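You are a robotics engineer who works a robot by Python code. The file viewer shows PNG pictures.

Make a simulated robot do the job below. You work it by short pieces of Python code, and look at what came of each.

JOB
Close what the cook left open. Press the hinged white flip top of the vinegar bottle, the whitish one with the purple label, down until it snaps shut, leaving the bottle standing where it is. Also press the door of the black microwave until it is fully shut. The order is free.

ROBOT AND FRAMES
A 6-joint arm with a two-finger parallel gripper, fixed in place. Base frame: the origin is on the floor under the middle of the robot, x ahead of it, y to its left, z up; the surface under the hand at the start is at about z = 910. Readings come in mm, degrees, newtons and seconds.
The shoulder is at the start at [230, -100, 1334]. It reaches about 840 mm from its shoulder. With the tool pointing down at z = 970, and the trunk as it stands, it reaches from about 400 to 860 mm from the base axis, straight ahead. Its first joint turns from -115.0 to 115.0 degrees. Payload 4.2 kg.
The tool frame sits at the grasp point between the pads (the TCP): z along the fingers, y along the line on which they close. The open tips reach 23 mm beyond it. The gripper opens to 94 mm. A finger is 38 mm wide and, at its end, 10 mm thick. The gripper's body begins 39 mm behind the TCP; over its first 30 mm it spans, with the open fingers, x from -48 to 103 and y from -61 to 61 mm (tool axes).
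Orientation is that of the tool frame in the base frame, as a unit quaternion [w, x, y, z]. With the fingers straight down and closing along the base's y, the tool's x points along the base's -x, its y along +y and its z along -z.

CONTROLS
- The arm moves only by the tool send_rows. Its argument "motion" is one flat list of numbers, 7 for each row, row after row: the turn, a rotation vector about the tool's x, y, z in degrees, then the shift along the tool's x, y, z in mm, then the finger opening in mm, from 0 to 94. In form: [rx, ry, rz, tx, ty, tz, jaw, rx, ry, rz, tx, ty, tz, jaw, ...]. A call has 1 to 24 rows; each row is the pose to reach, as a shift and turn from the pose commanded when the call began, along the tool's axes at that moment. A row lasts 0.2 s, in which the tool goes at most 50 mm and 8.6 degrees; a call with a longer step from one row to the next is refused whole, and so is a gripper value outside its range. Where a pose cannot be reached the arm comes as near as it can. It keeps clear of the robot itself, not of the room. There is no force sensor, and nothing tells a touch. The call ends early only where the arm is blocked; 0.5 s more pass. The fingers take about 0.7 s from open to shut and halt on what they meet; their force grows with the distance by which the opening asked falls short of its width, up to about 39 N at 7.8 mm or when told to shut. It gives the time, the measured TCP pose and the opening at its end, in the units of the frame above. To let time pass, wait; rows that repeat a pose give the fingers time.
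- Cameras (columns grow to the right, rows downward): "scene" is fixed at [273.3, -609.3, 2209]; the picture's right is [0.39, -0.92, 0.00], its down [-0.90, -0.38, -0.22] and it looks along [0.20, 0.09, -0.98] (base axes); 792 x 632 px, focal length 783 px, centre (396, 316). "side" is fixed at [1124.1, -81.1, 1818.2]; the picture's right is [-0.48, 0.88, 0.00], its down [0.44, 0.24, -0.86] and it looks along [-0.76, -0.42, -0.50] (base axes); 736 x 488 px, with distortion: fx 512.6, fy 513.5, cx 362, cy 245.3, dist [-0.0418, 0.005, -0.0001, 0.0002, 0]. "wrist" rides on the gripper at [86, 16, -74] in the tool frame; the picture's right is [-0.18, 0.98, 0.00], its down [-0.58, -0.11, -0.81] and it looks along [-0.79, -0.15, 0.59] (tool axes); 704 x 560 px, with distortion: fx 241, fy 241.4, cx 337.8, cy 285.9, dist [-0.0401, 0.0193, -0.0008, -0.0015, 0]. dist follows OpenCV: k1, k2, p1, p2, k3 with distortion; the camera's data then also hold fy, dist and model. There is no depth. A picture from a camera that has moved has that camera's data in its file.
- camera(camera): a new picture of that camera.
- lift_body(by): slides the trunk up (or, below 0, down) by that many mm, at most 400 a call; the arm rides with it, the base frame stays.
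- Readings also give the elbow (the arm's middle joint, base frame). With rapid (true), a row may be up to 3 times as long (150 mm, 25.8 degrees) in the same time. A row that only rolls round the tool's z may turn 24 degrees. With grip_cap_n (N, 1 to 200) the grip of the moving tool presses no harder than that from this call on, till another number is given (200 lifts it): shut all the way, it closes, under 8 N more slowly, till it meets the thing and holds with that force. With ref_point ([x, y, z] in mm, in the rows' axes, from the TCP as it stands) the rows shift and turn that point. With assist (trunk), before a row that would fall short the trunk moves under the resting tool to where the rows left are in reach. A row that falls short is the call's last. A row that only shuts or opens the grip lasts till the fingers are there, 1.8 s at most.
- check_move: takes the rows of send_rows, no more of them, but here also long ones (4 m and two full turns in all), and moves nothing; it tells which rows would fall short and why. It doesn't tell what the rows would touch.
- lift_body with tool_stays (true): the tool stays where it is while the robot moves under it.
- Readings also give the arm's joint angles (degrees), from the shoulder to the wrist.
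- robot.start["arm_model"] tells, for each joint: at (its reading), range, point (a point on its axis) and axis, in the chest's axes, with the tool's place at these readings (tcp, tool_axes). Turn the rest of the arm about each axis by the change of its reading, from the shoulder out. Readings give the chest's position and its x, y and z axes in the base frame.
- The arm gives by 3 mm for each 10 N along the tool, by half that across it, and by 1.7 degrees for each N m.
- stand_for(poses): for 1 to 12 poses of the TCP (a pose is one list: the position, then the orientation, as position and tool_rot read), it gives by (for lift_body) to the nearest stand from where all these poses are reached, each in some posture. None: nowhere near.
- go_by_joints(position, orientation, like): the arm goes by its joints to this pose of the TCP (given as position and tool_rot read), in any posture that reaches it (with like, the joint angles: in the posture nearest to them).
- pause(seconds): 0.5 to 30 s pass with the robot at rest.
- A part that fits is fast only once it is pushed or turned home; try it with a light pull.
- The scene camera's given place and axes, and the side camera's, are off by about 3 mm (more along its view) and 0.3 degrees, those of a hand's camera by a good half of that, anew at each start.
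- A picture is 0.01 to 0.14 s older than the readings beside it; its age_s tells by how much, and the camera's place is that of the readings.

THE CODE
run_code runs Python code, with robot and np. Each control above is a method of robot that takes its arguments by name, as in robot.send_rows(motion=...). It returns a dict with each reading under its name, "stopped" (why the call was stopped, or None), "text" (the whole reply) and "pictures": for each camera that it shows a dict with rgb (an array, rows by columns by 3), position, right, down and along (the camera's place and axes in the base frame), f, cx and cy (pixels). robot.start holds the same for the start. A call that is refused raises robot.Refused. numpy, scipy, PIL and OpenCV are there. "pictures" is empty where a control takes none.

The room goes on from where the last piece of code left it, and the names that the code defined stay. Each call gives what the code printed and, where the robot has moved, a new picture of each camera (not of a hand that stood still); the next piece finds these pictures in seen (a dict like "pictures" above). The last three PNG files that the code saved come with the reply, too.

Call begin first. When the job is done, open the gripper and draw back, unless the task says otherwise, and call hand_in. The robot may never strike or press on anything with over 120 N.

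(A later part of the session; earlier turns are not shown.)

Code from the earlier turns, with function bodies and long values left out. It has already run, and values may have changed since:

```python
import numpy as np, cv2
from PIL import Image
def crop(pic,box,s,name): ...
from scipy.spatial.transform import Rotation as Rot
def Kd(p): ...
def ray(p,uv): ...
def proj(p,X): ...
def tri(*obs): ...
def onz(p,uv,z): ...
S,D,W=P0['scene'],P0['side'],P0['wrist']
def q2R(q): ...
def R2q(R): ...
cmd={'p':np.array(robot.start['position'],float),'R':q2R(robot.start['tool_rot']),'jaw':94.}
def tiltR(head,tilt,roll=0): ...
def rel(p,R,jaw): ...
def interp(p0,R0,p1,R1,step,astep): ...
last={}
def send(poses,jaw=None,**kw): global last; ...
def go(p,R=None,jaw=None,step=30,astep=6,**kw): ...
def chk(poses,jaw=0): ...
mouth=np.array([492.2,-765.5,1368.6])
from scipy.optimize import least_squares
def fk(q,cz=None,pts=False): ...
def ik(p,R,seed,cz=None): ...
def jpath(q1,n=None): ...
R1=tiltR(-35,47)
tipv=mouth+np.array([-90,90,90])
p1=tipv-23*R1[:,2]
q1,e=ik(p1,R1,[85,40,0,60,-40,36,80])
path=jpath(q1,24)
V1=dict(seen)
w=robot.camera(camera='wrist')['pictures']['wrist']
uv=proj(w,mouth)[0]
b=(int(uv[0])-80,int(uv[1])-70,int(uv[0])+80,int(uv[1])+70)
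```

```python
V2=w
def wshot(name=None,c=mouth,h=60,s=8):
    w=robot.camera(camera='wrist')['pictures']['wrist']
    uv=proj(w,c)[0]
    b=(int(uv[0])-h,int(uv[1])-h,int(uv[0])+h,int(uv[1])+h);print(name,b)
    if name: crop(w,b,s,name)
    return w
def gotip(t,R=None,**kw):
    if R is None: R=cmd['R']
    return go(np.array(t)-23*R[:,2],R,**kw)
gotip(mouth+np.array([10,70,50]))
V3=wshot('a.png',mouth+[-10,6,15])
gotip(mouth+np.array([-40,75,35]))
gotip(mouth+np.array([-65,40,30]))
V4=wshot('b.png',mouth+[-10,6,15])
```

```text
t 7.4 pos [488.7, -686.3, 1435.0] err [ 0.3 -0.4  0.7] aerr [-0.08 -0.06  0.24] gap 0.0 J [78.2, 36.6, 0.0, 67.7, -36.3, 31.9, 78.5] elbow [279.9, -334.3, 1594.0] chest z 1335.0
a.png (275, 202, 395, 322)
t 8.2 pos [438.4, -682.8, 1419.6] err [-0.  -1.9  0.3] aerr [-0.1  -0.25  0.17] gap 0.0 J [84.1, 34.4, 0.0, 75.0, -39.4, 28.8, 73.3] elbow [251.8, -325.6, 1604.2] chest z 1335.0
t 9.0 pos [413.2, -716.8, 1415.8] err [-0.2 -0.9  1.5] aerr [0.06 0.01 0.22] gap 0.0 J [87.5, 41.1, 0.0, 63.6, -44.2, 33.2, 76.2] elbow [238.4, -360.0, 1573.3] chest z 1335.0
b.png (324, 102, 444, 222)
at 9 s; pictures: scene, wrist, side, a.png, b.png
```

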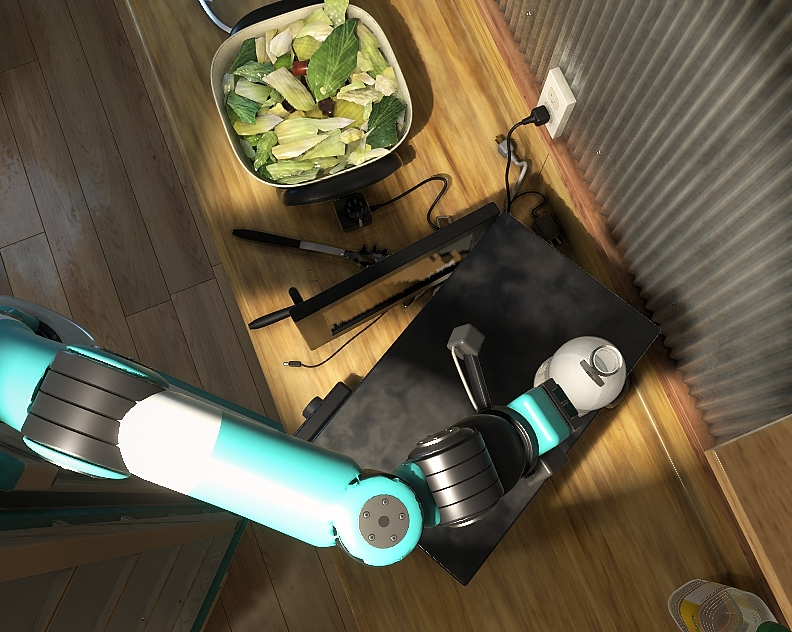

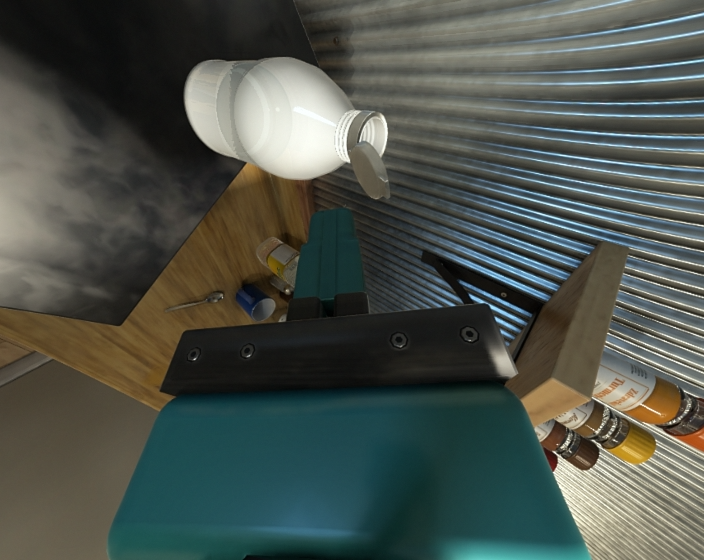

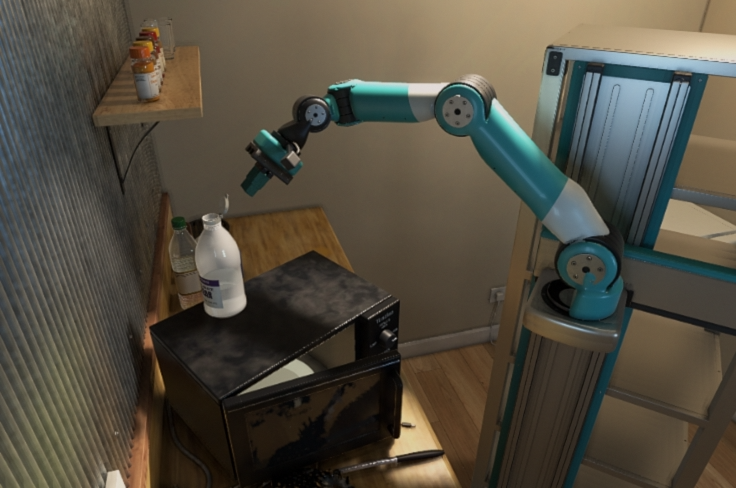

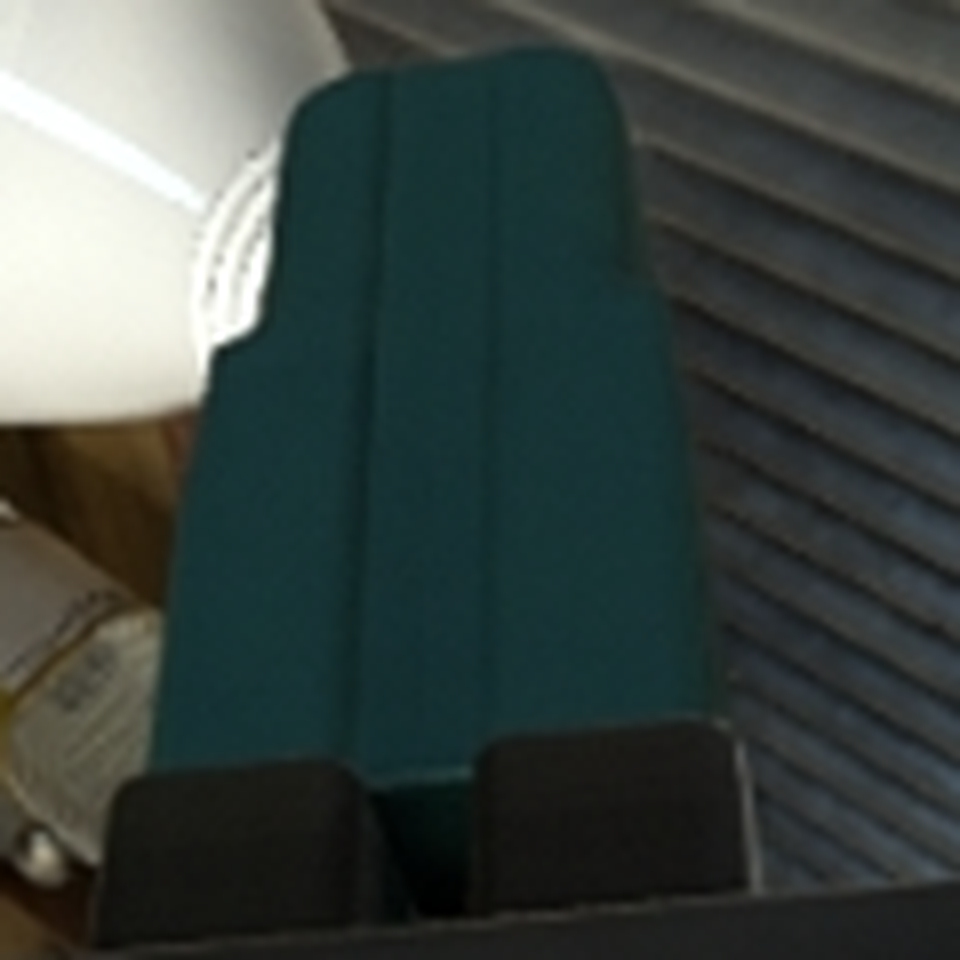

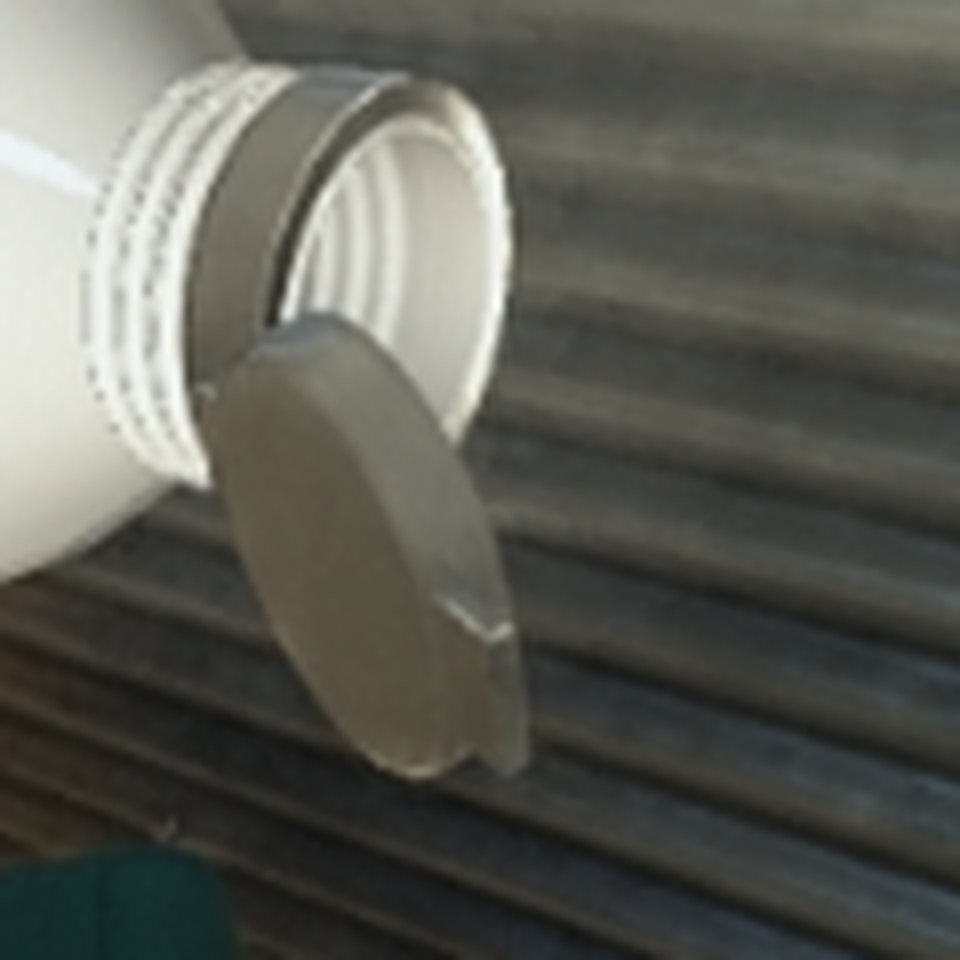

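```python
gotip(mouth+np.array([-45,80,60]))
gotip(mouth+np.array([45,45,70]))
V5=wshot('a.png',mouth+[-10,6,15])
crop(V1['wrist'],(255,205,325,285),12,'b.png')
```

```text
t 9.9 pos [433.7, -676.4, 1444.8] err [ 0.3 -0.5  0.5] aerr [-0.02 -0.08  0.1 ] gap 0.0 J [84.6, 32.6, 0.0, 73.1, -41.1, 31.8, 76.0] elbow [249.9, -316.5, 1611.2] chest z 1335.0
t 11.2 pos [525.1, -710.6, 1453.6] err [ 1.7  0.3 -0.7] aerr [0.21 0.03 0.1 ] gap 0.0 J [75.5, 44.9, 0.0, 48.7, -38.6, 40.3, 87.1] elbow [297.4, -362.7, 1556.7] chest z 1334.2
a.png (223, 226, 343, 346)
at 11 s; pictures: scene, wrist, side, a.png, b.png
```

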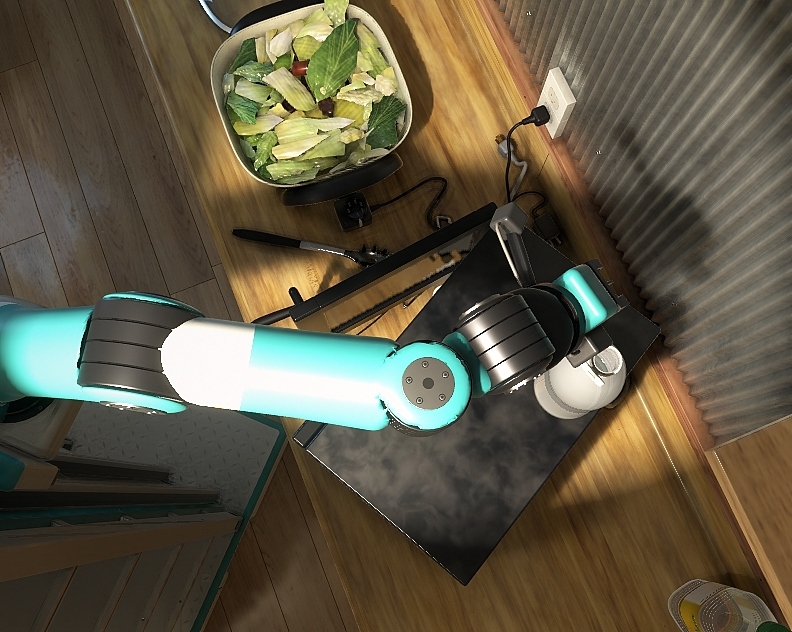

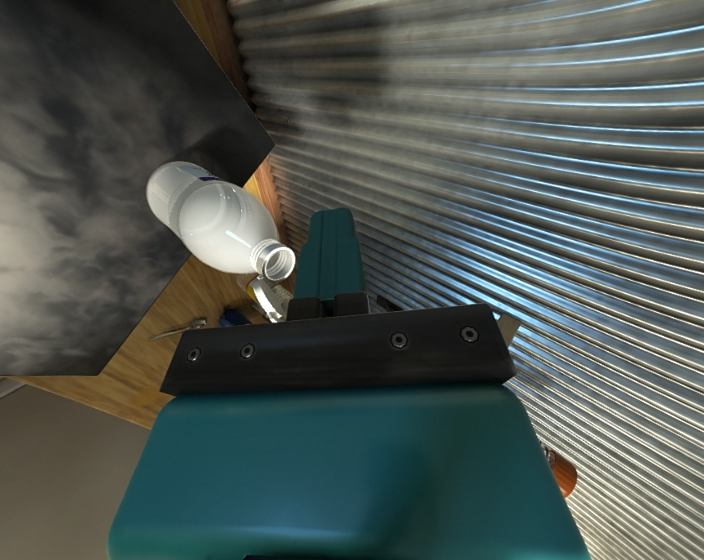

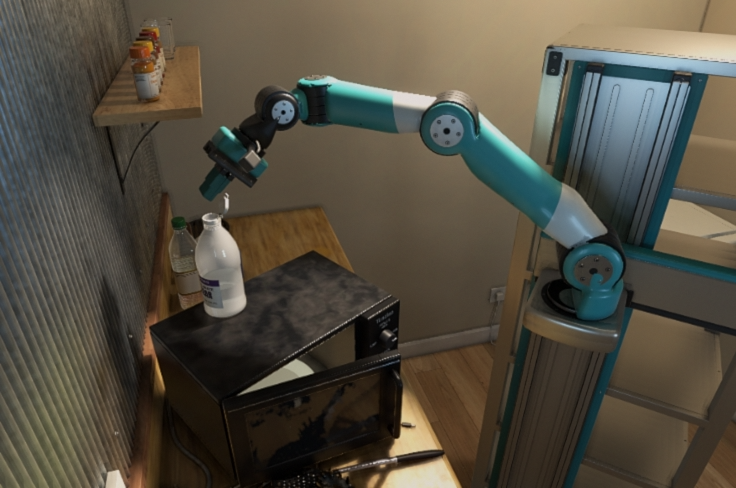

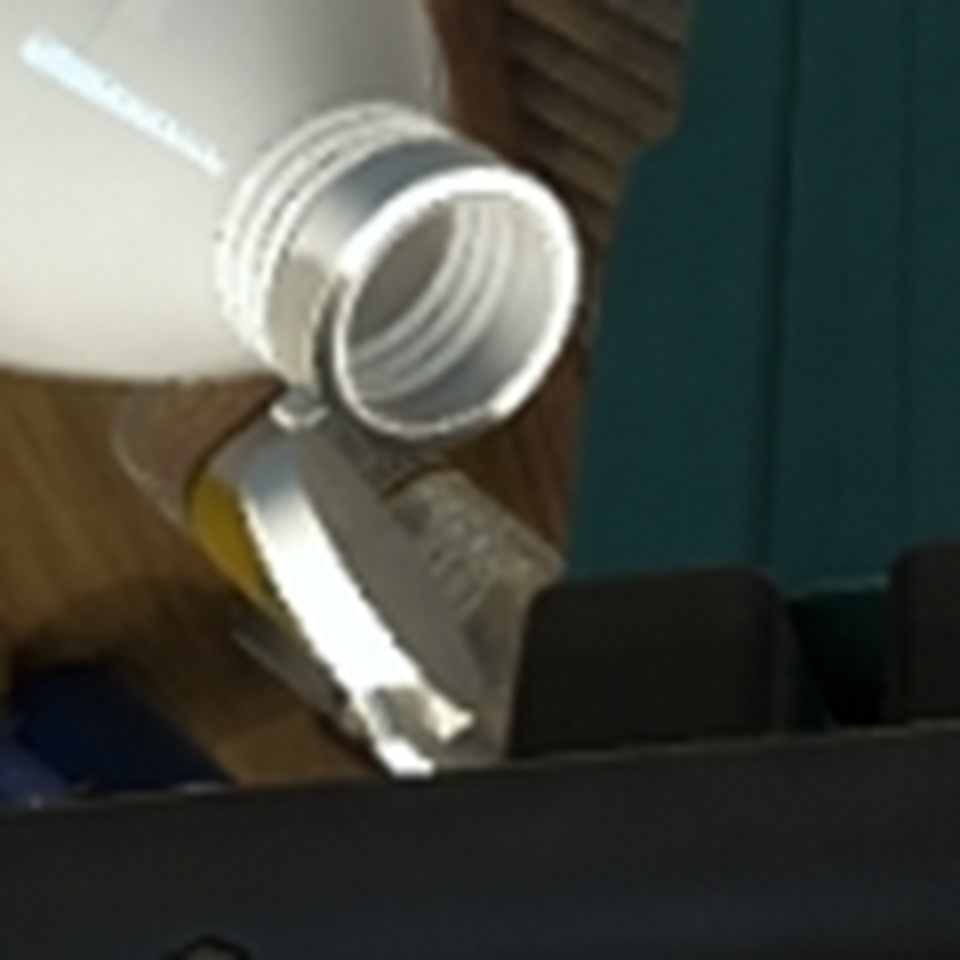

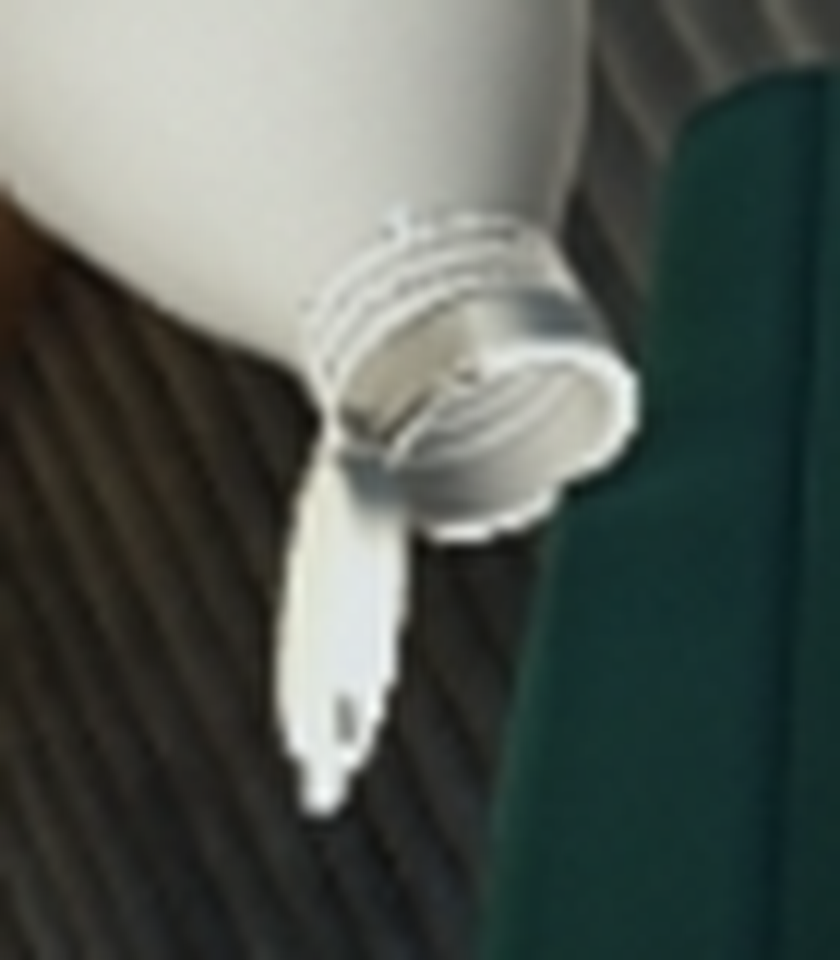

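```python
def pts(box,s,l): return np.array(l,float)/s+np.array(box[:2])
Mo=[(V5,pts((223,226),8,[(490,167),(560,205),(582,270),(560,350),(500,420),(420,445),(345,410),(322,350),(340,270),(400,195)])),
(V4,pts((324,102),8,[(420,75),(480,115),(512,220),(500,340),(465,430),(265,310),(290,210),(340,125),(380,85)])),
(V2,pts((277,72),6,[(480,283),(525,310),(540,370),(530,450),(505,495),(405,395),(420,340),(450,298)])),
(V1['wrist'],pts((255,205),12,[(540,345),(620,365),(640,405),(600,470),(530,530),(450,543),(395,450),(460,375)]))]
def circ(c,r,n,N=360):
    n=np.array(n,float);n/=np.linalg.norm(n);a=np.cross(n,[0.3,0.5,0.1]);a/=np.linalg.norm(a);b=np.cross(n,a)
    t=np.linspace(0,2*np.pi,N)[:,None];return np.array(c)+r*(np.cos(t)*a+np.sin(t)*b)
def cres(obs,C):
    o=[]
    for p,u in obs:
        q=proj(p,C);o+=list(np.linalg.norm(u[:,None]-q[None],axis=2).min(1))
    return np.array(o)
s=least_squares(lambda x:cres(Mo,circ(x[:3],x[3],[0,0,1],1500)),np.r_[mouth,17],diff_step=None,x_scale=1,method='trf',jac='3-point');print(s.x,np.sqrt(np.mean(s.fun**2)))
mc=s.x[:3].copy();mr=s.x[3]
Li=[(V4,pts((324,102),8,[(255,357),(300,375),(350,455),(400,560),(435,660),(440,745),(415,778),(360,755),(290,650),(230,510),(207,420),(220,372)])),
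(V2,pts((277,72),6,[(400,428),(430,455),(470,530),(495,600),(485,645),(450,625),(410,560),(380,490),(378,450)])),
(V5,pts((223,226),8,[(240,500),(270,570),(310,650),(350,700)])),
(V1['wrist'],pts((255,205),12,[(290,520),(277,620),(282,730),(315,460)]))]
def ln(h,a):
    h=np.radians(h);a=np.radians(a);return np.array([-np.sin(a)*np.cos(h),-np.sin(a)*np.sin(h),np.cos(a)])
s=least_squares(lambda x:cres(Li,circ(x[:3],x[3],ln(x[4],x[5]),1500)),np.r_[mouth+[-25,14,20],17,-30,110],jac='3-point');print(s.x,np.sqrt(np.mean(s.fun**2)))
lc=s.x[:3].copy();print(lc-mc,np.degrees(np.arctan2(*(mc-lc)[[1,0]])))
def over(p,curves,box,s,name):
    im=np.array(Image.fromarray(p['rgb']).crop(box).resize(((box[2]-box[0])*s,(box[3]-box[1])*s),Image.LANCZOS))
    for C,col in curves:
        q=((proj(p,C)-box[:2])*s).astype(np.int32);cv2.polylines(im,[q],False,col,1,cv2.LINE_AA)
    if name: Image.fromarray(im).save(name)
    return im
cur=[(circ(mc,mr,[0,0,1]),(255,0,0)),(circ(lc,s.x[3],ln(*s.x[4:])),(0,255,0))]
over(V5,cur,(223,226,343,346),8,'a.png');over(V4,cur,(324,102,444,222),8,'b.png')
Image.fromarray(np.hstack([over(S,cur,(570,330,630,390),10,None),over(D,cur,(190,180,250,240),10,None)])).save('c.png')
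```

```text
[ 494.78753793 -763.15041914 1365.59531692   17.14495057] 0.8946133411790761
[ 467.72355062 -748.18975665 1382.28330843   17.19337769  -26.92208115
  112.16101382] 0.6771356264662717
[-27.0639873   14.96066249  16.68799151] -28.93331534603366
at 11 s; pictures: a.png, b.png, c.png
```

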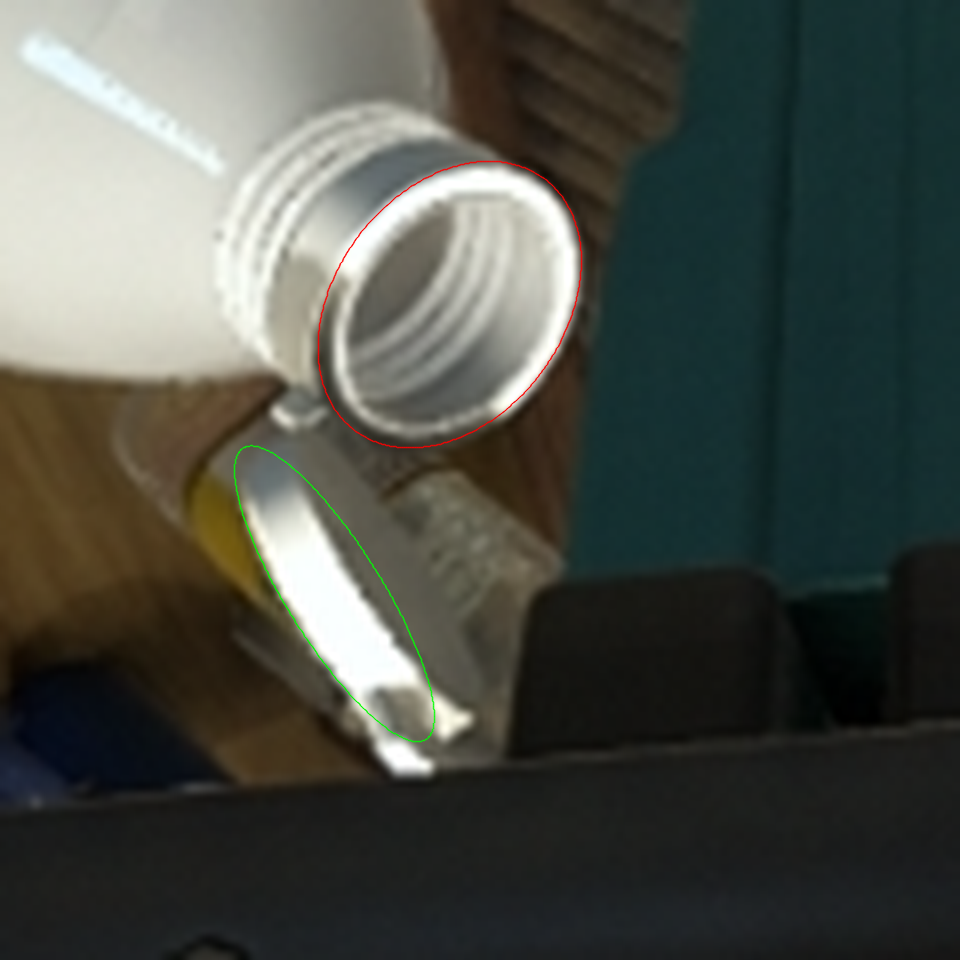

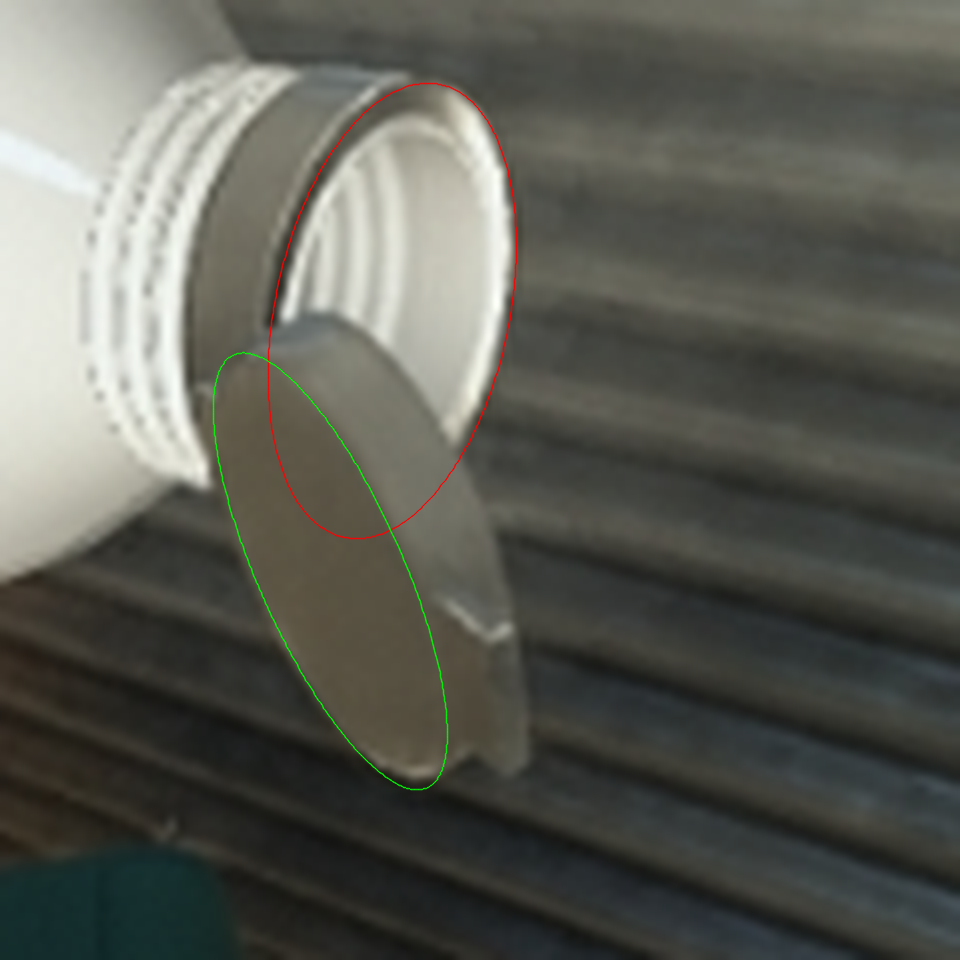

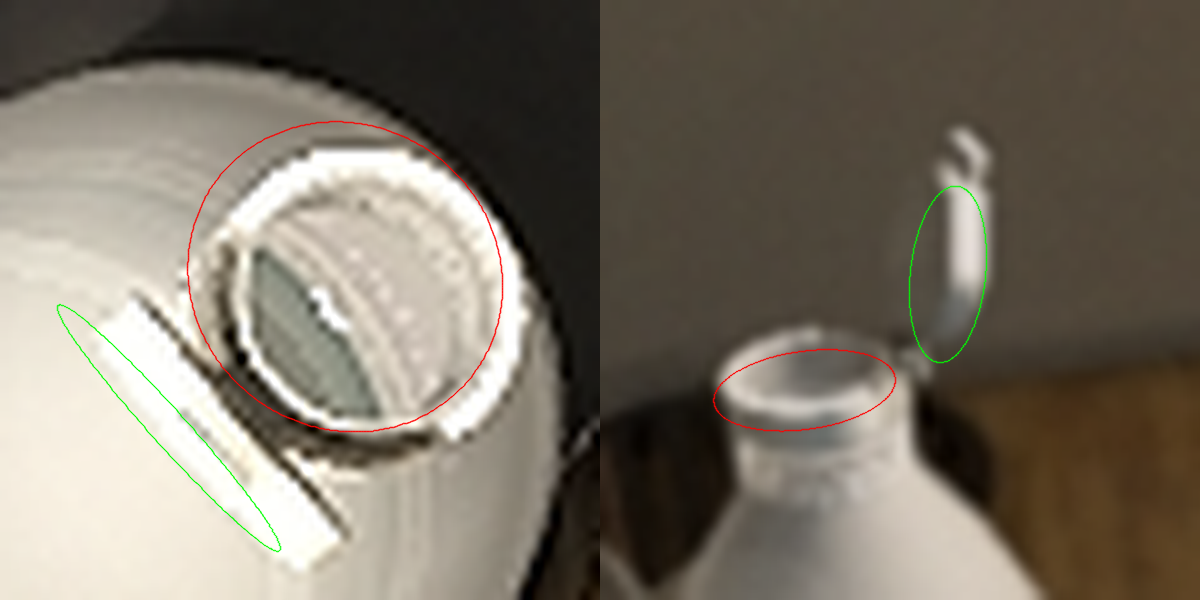

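```python
HD=-28;TL=50
Rb=tiltR(HD,TL)
fw=np.array([np.cos(np.radians(HD)),np.sin(np.radians(HD)),0]);up=np.array([0,0,1.]);sd=Rb[:,0]
def L3(s,z,l=0): return mc+s*fw+z*up+l*sd
def loc(X): X=np.array(X)-mc;return np.array([X@fw,X[2],X@sd]).round(1)
def tipnow(r=None):
    r=r or last;return np.array(r['position'])+23*q2R(r['tool_rot'])[:,2]
for s_,z_ in [(-55,20),(0,20),(15,5)]:
    print(ik(L3(s_,z_)-23*Rb[:,2],Rb,last['joint angles']))
gotip(mouth+np.array([-45,80,60]))
gotip(L3(-70,35),Rb)
gotip(L3(-55,20),Rb,step=10)
print(loc(tipnow()))
def fingerbox(r=None):
    r=r or last;R=q2R(r['tool_rot']);p=np.array(r['position'])
    c=np.array([[19,-10,0],[19,-10,23],[19,10,23],[19,10,0],[19,10,23],[-19,10,23],[-19,-10,23],[19,-10,23]],float)
    return c@R.T+p
def look(extra=[],name='a.png'):
    w=robot.camera(camera='wrist')['pictures']['wrist'];d=robot.camera(camera='side')['pictures']['side'];s=robot.camera(camera='scene')['pictures']['scene']
    uv=proj(w,L3(-10,10))[0].astype(int);b=(uv[0]-70,uv[1]-70,uv[0]+70,uv[1]+70)
    over(w,extra,b,7,name)
    Image.fromarray(np.hstack([over(s,[],(525,320,645,430),6,None),over(d,[],(180,170,290,280),6,None)])).save('b.png')
    return w,d,s
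W6=look([(fingerbox(),(255,255,0)),cur[0],cur[1]])
```

```text
(array([ 88. ,  48.3,   0. ,  54.4, -52.2,  32.9,  76.9]), 0.0)
(array([ 83.8,  63.1,   0. ,  23.3, -58.1,  41.8,  93.7]), 0.9)
(array([ 82.4,  65.1,   0. ,  22.4, -55.4,  41.2,  92.2]), 2.6)
t 12.4 pos [433.5, -677.5, 1445.6] err [ 0.1 -1.6  1.3] aerr [-0.08 -0.06  0.24] gap 0.0 J [84.7, 32.6, 0.0, 73.2, -41.3, 31.7, 75.9] elbow [254.4, -315.7, 1610.4] chest z 1334.1
t 13.3 pos [418.5, -722.6, 1416.8] err [ 1.1 -0.6  1.4] aerr [ 0.2   0.03 -0.09] gap 0.0 J [89.3, 46.9, 0.0, 54.1, -54.3, 34.2, 78.6] elbow [233.2, -381.1, 1545.7] chest z 1334.1
t 14.4 pos [431.9, -731.3, 1400.8] err [ 1.2 -2.2  0.4] aerr [ 0.01  0.04 -0.1 ] gap 0.0 J [87.8, 49.0, 0.0, 52.9, -52.3, 33.4, 77.9] elbow [242.7, -388.7, 1535.1] chest z 1334.2
[-52.9  20.4  -1.4]
at 14 s; pictures: scene, wrist, side, a.png, b.png
```

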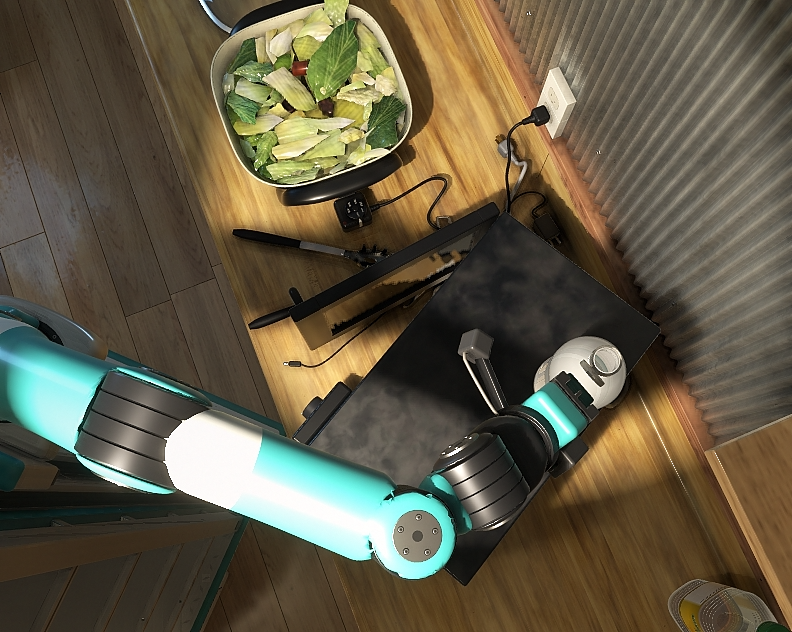

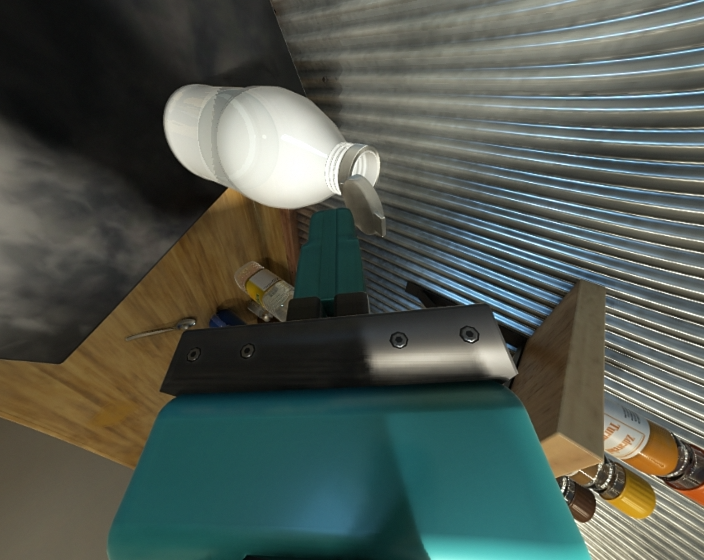

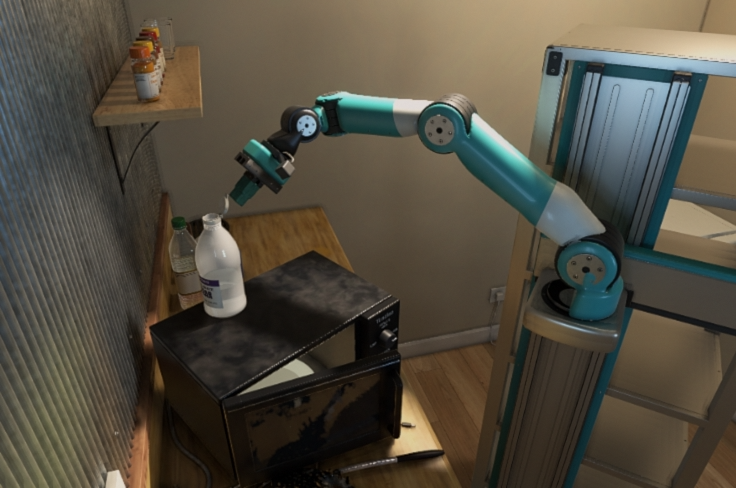

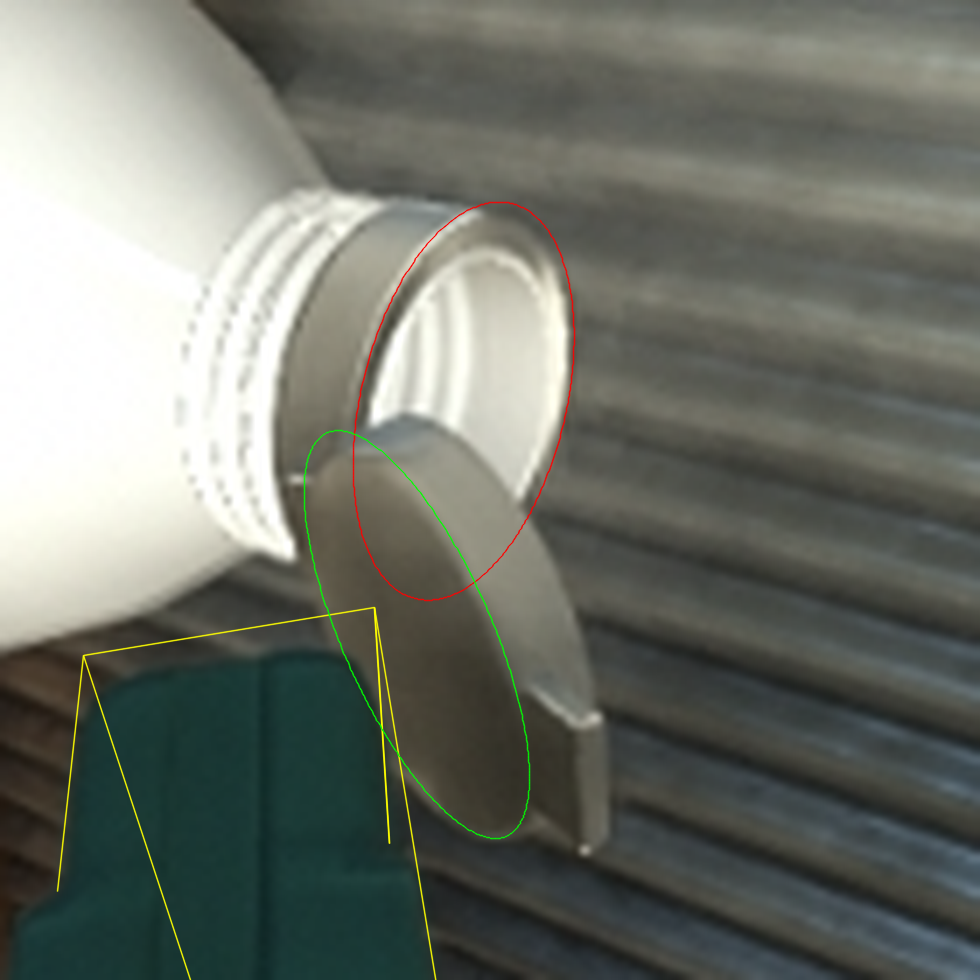

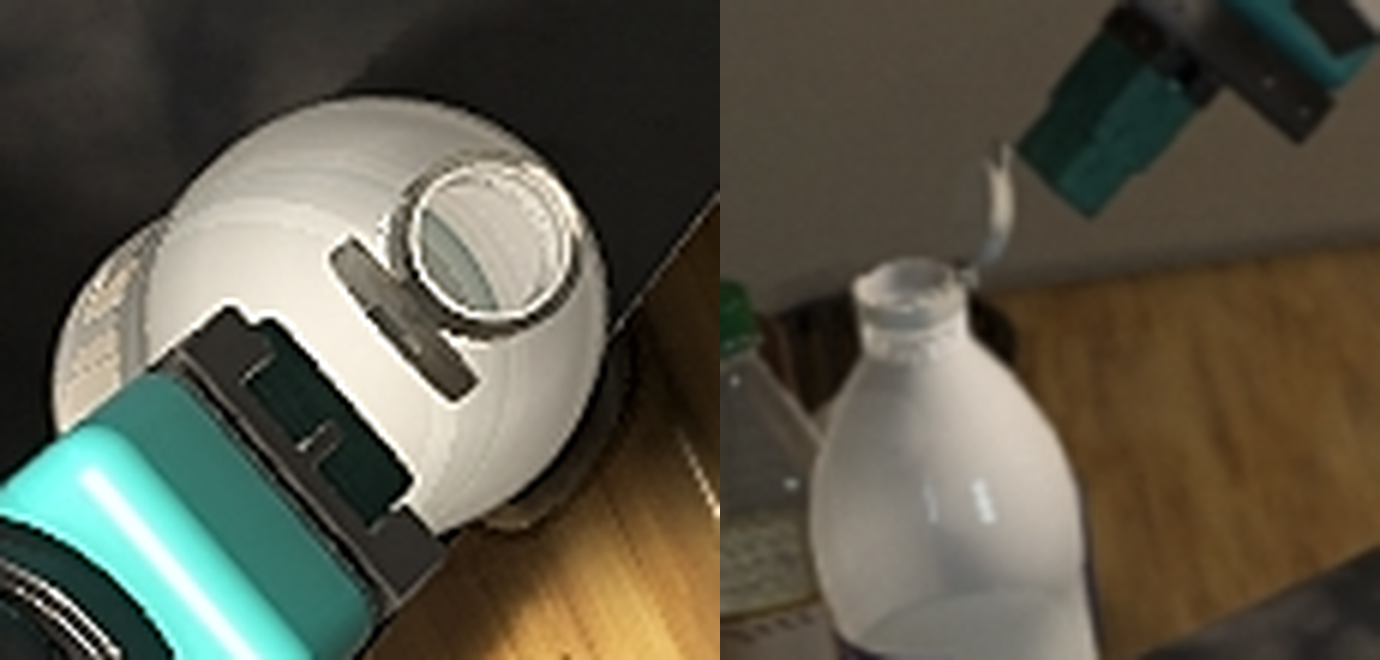

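```python
gotip(L3(-70,28),Rb,step=10)
r=robot.lift_body(by=50,tool_stays=True);last=r;print(r['text'])
cmd['p']=np.array(r['position'],float);cmd['R']=q2R(r['tool_rot'])
TL=52;Rb=tiltR(HD,TL)
gotip(L3(-55,20),Rb,step=8)
print(loc(tipnow()))
for s_,z_ in [(-55,20),(0,25),(15,5)]:
    print(ik(L3(s_,z_)-23*Rb[:,2],Rb,last['joint angles'],last['chest position'][2]))
W6=look([(fingerbox(),(255,255,0)),cur[0],cur[1]])
```

```text
t 15.2 pos [418.8, -722.1, 1407.6] err [ 1.4 -0.1 -0.8] aerr [ 0.01  0.04 -0.1 ] gap 0.0 J [89.2, 46.6, 0.0, 56.1, -53.1, 33.1, 76.8] elbow [230.1, -378.5, 1546.0] chest z 1334.1
t: 16.7
position: [418.3, -723.3, 1406.3]
tool_rot: [0.361, 0.778, 0.466, 0.218]
finger_gap: 0.0
joint angles: [88.8, 47.8, 0.0, 64.0, -48.8, 27.3, 68.8]
elbow: [233.6, -383.0, 1593.2]
trunk travel left (down, up): [-979.0, 11.0]
chest position: [228.3, -0.0, 1384.7]
chest axes: [[1.0, 0.0, -0.0001], [0.0, 1.0, 0.0003], [0.0001, -0.0003, 1.0]]
t 17.5 pos [430.6, -728.4, 1400.1] err [0.4 0.4 0.3] aerr [ 0.02 -0.01  0.33] gap 0.0 J [88.0, 49.5, 0.0, 62.8, -49.1, 24.8, 68.7] elbow [241.3, -392.6, 1583.2] chest z 1384.7
[-54.9  20.3   0.7]
(array([ 88. ,  49.3,   0. ,  63.6, -48.6,  24.5,  68.3]), 0.0)
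(array([ 83.4,  57.2,   0. ,  46.2, -48.4,  29.7,  77.4]), 0.0)
(array([ 82.2,  60.6,   0. ,  43. , -47.2,  29.4,  77.4]), 0.0)
at 17 s; pictures: scene, wrist, side, a.png, b.png
```

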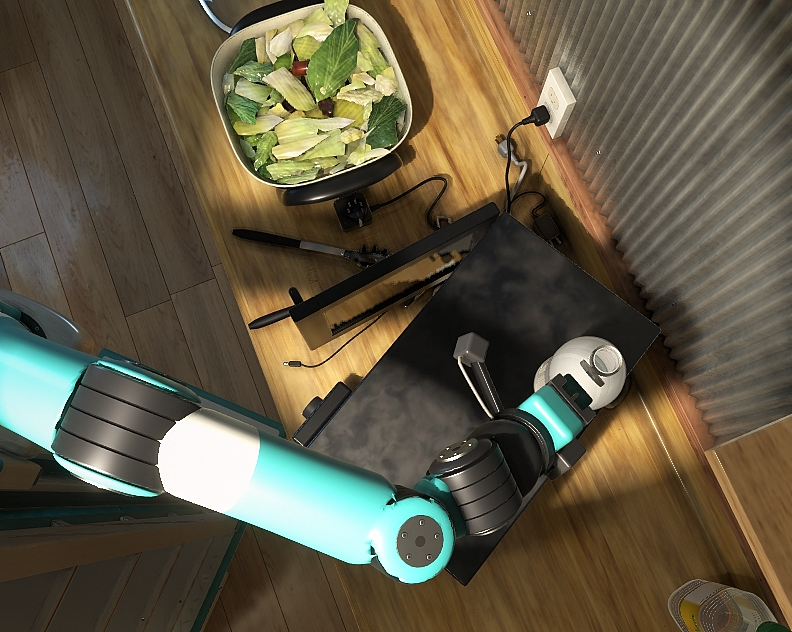

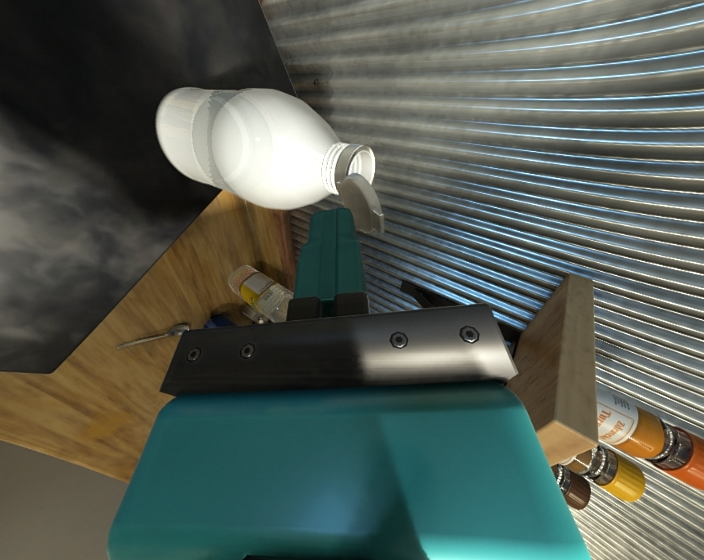

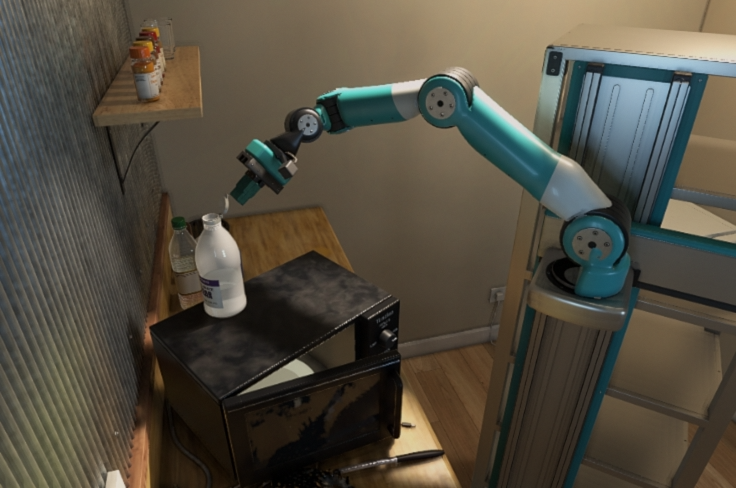

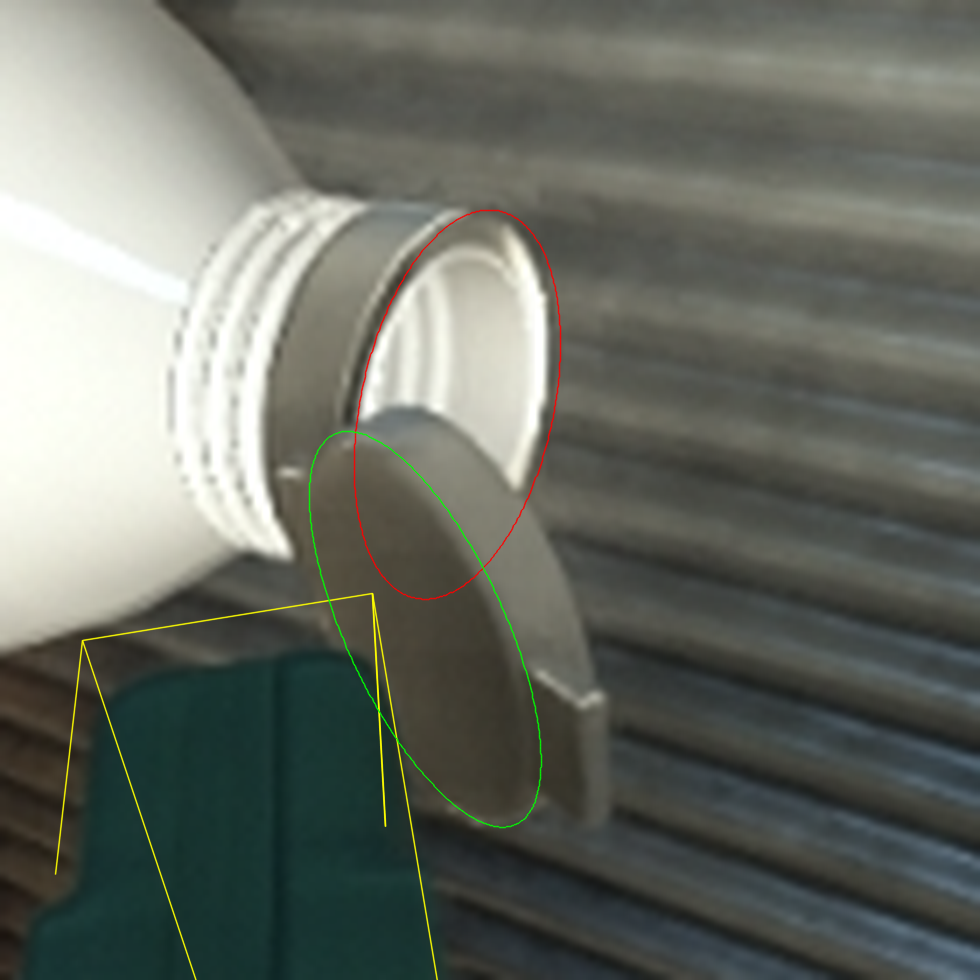

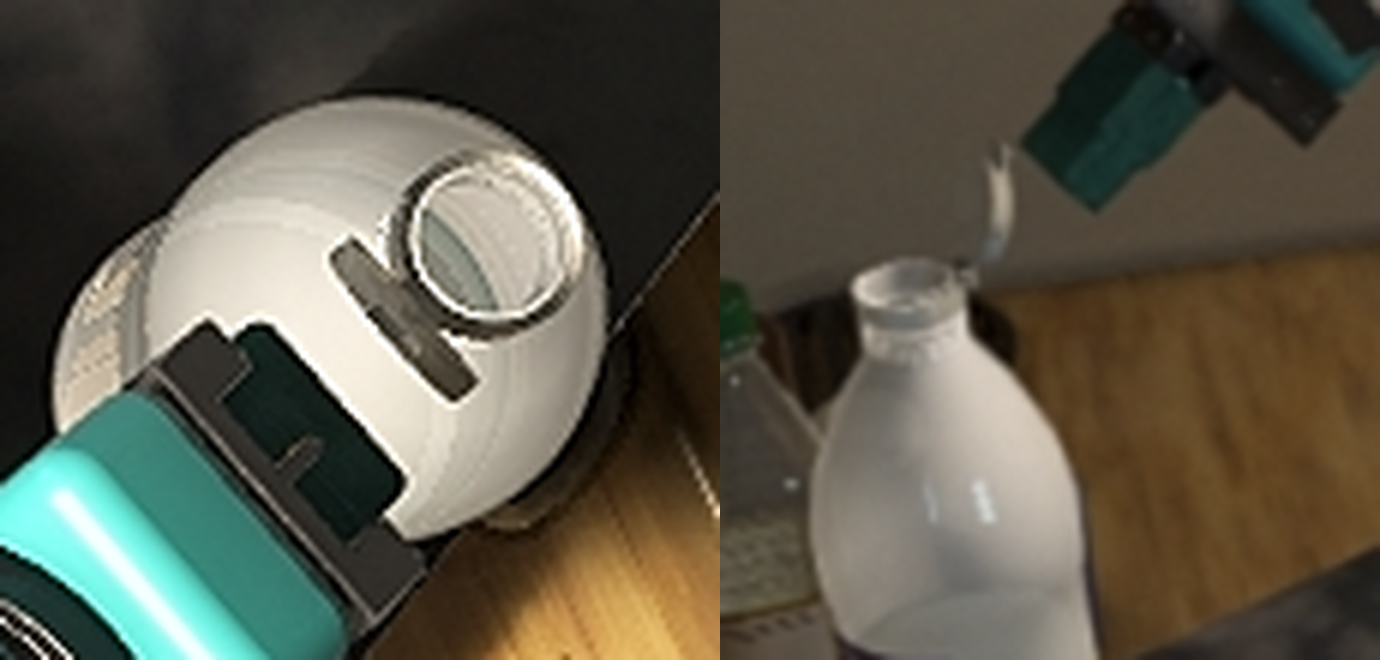

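```python
def tpath(wps,step=2.0):
    P=[];p=cmd['p'].copy();R=cmd['R']
    for w in wps:
        q=L3(*w)-23*Rb[:,2];P+=interp(p,R,q,Rb,step,2);p=q;R=Rb
    r=send(P);print('tip',loc(tipnow()),'cmd',wps[-1]);return r
tpath([(-41,18),(-29,22.3)],1.5)
W7=look([cur[0]])
```

```text
t 21.6 pos [454.6, -742.5, 1402.7] err [ 1.4 -1.5  0.6] aerr [ 0.02 -0.01  0.33] gap 0.0 J [85.7, 52.9, 0.0, 55.4, -48.7, 26.9, 72.6] elbow [252.8, -397.9, 1567.5] chest z 1384.7
tip [-27.1  22.9  -0.5] cmd (-29, 22.3)
at 22 s; pictures: scene, wrist, side, a.png, b.png
```

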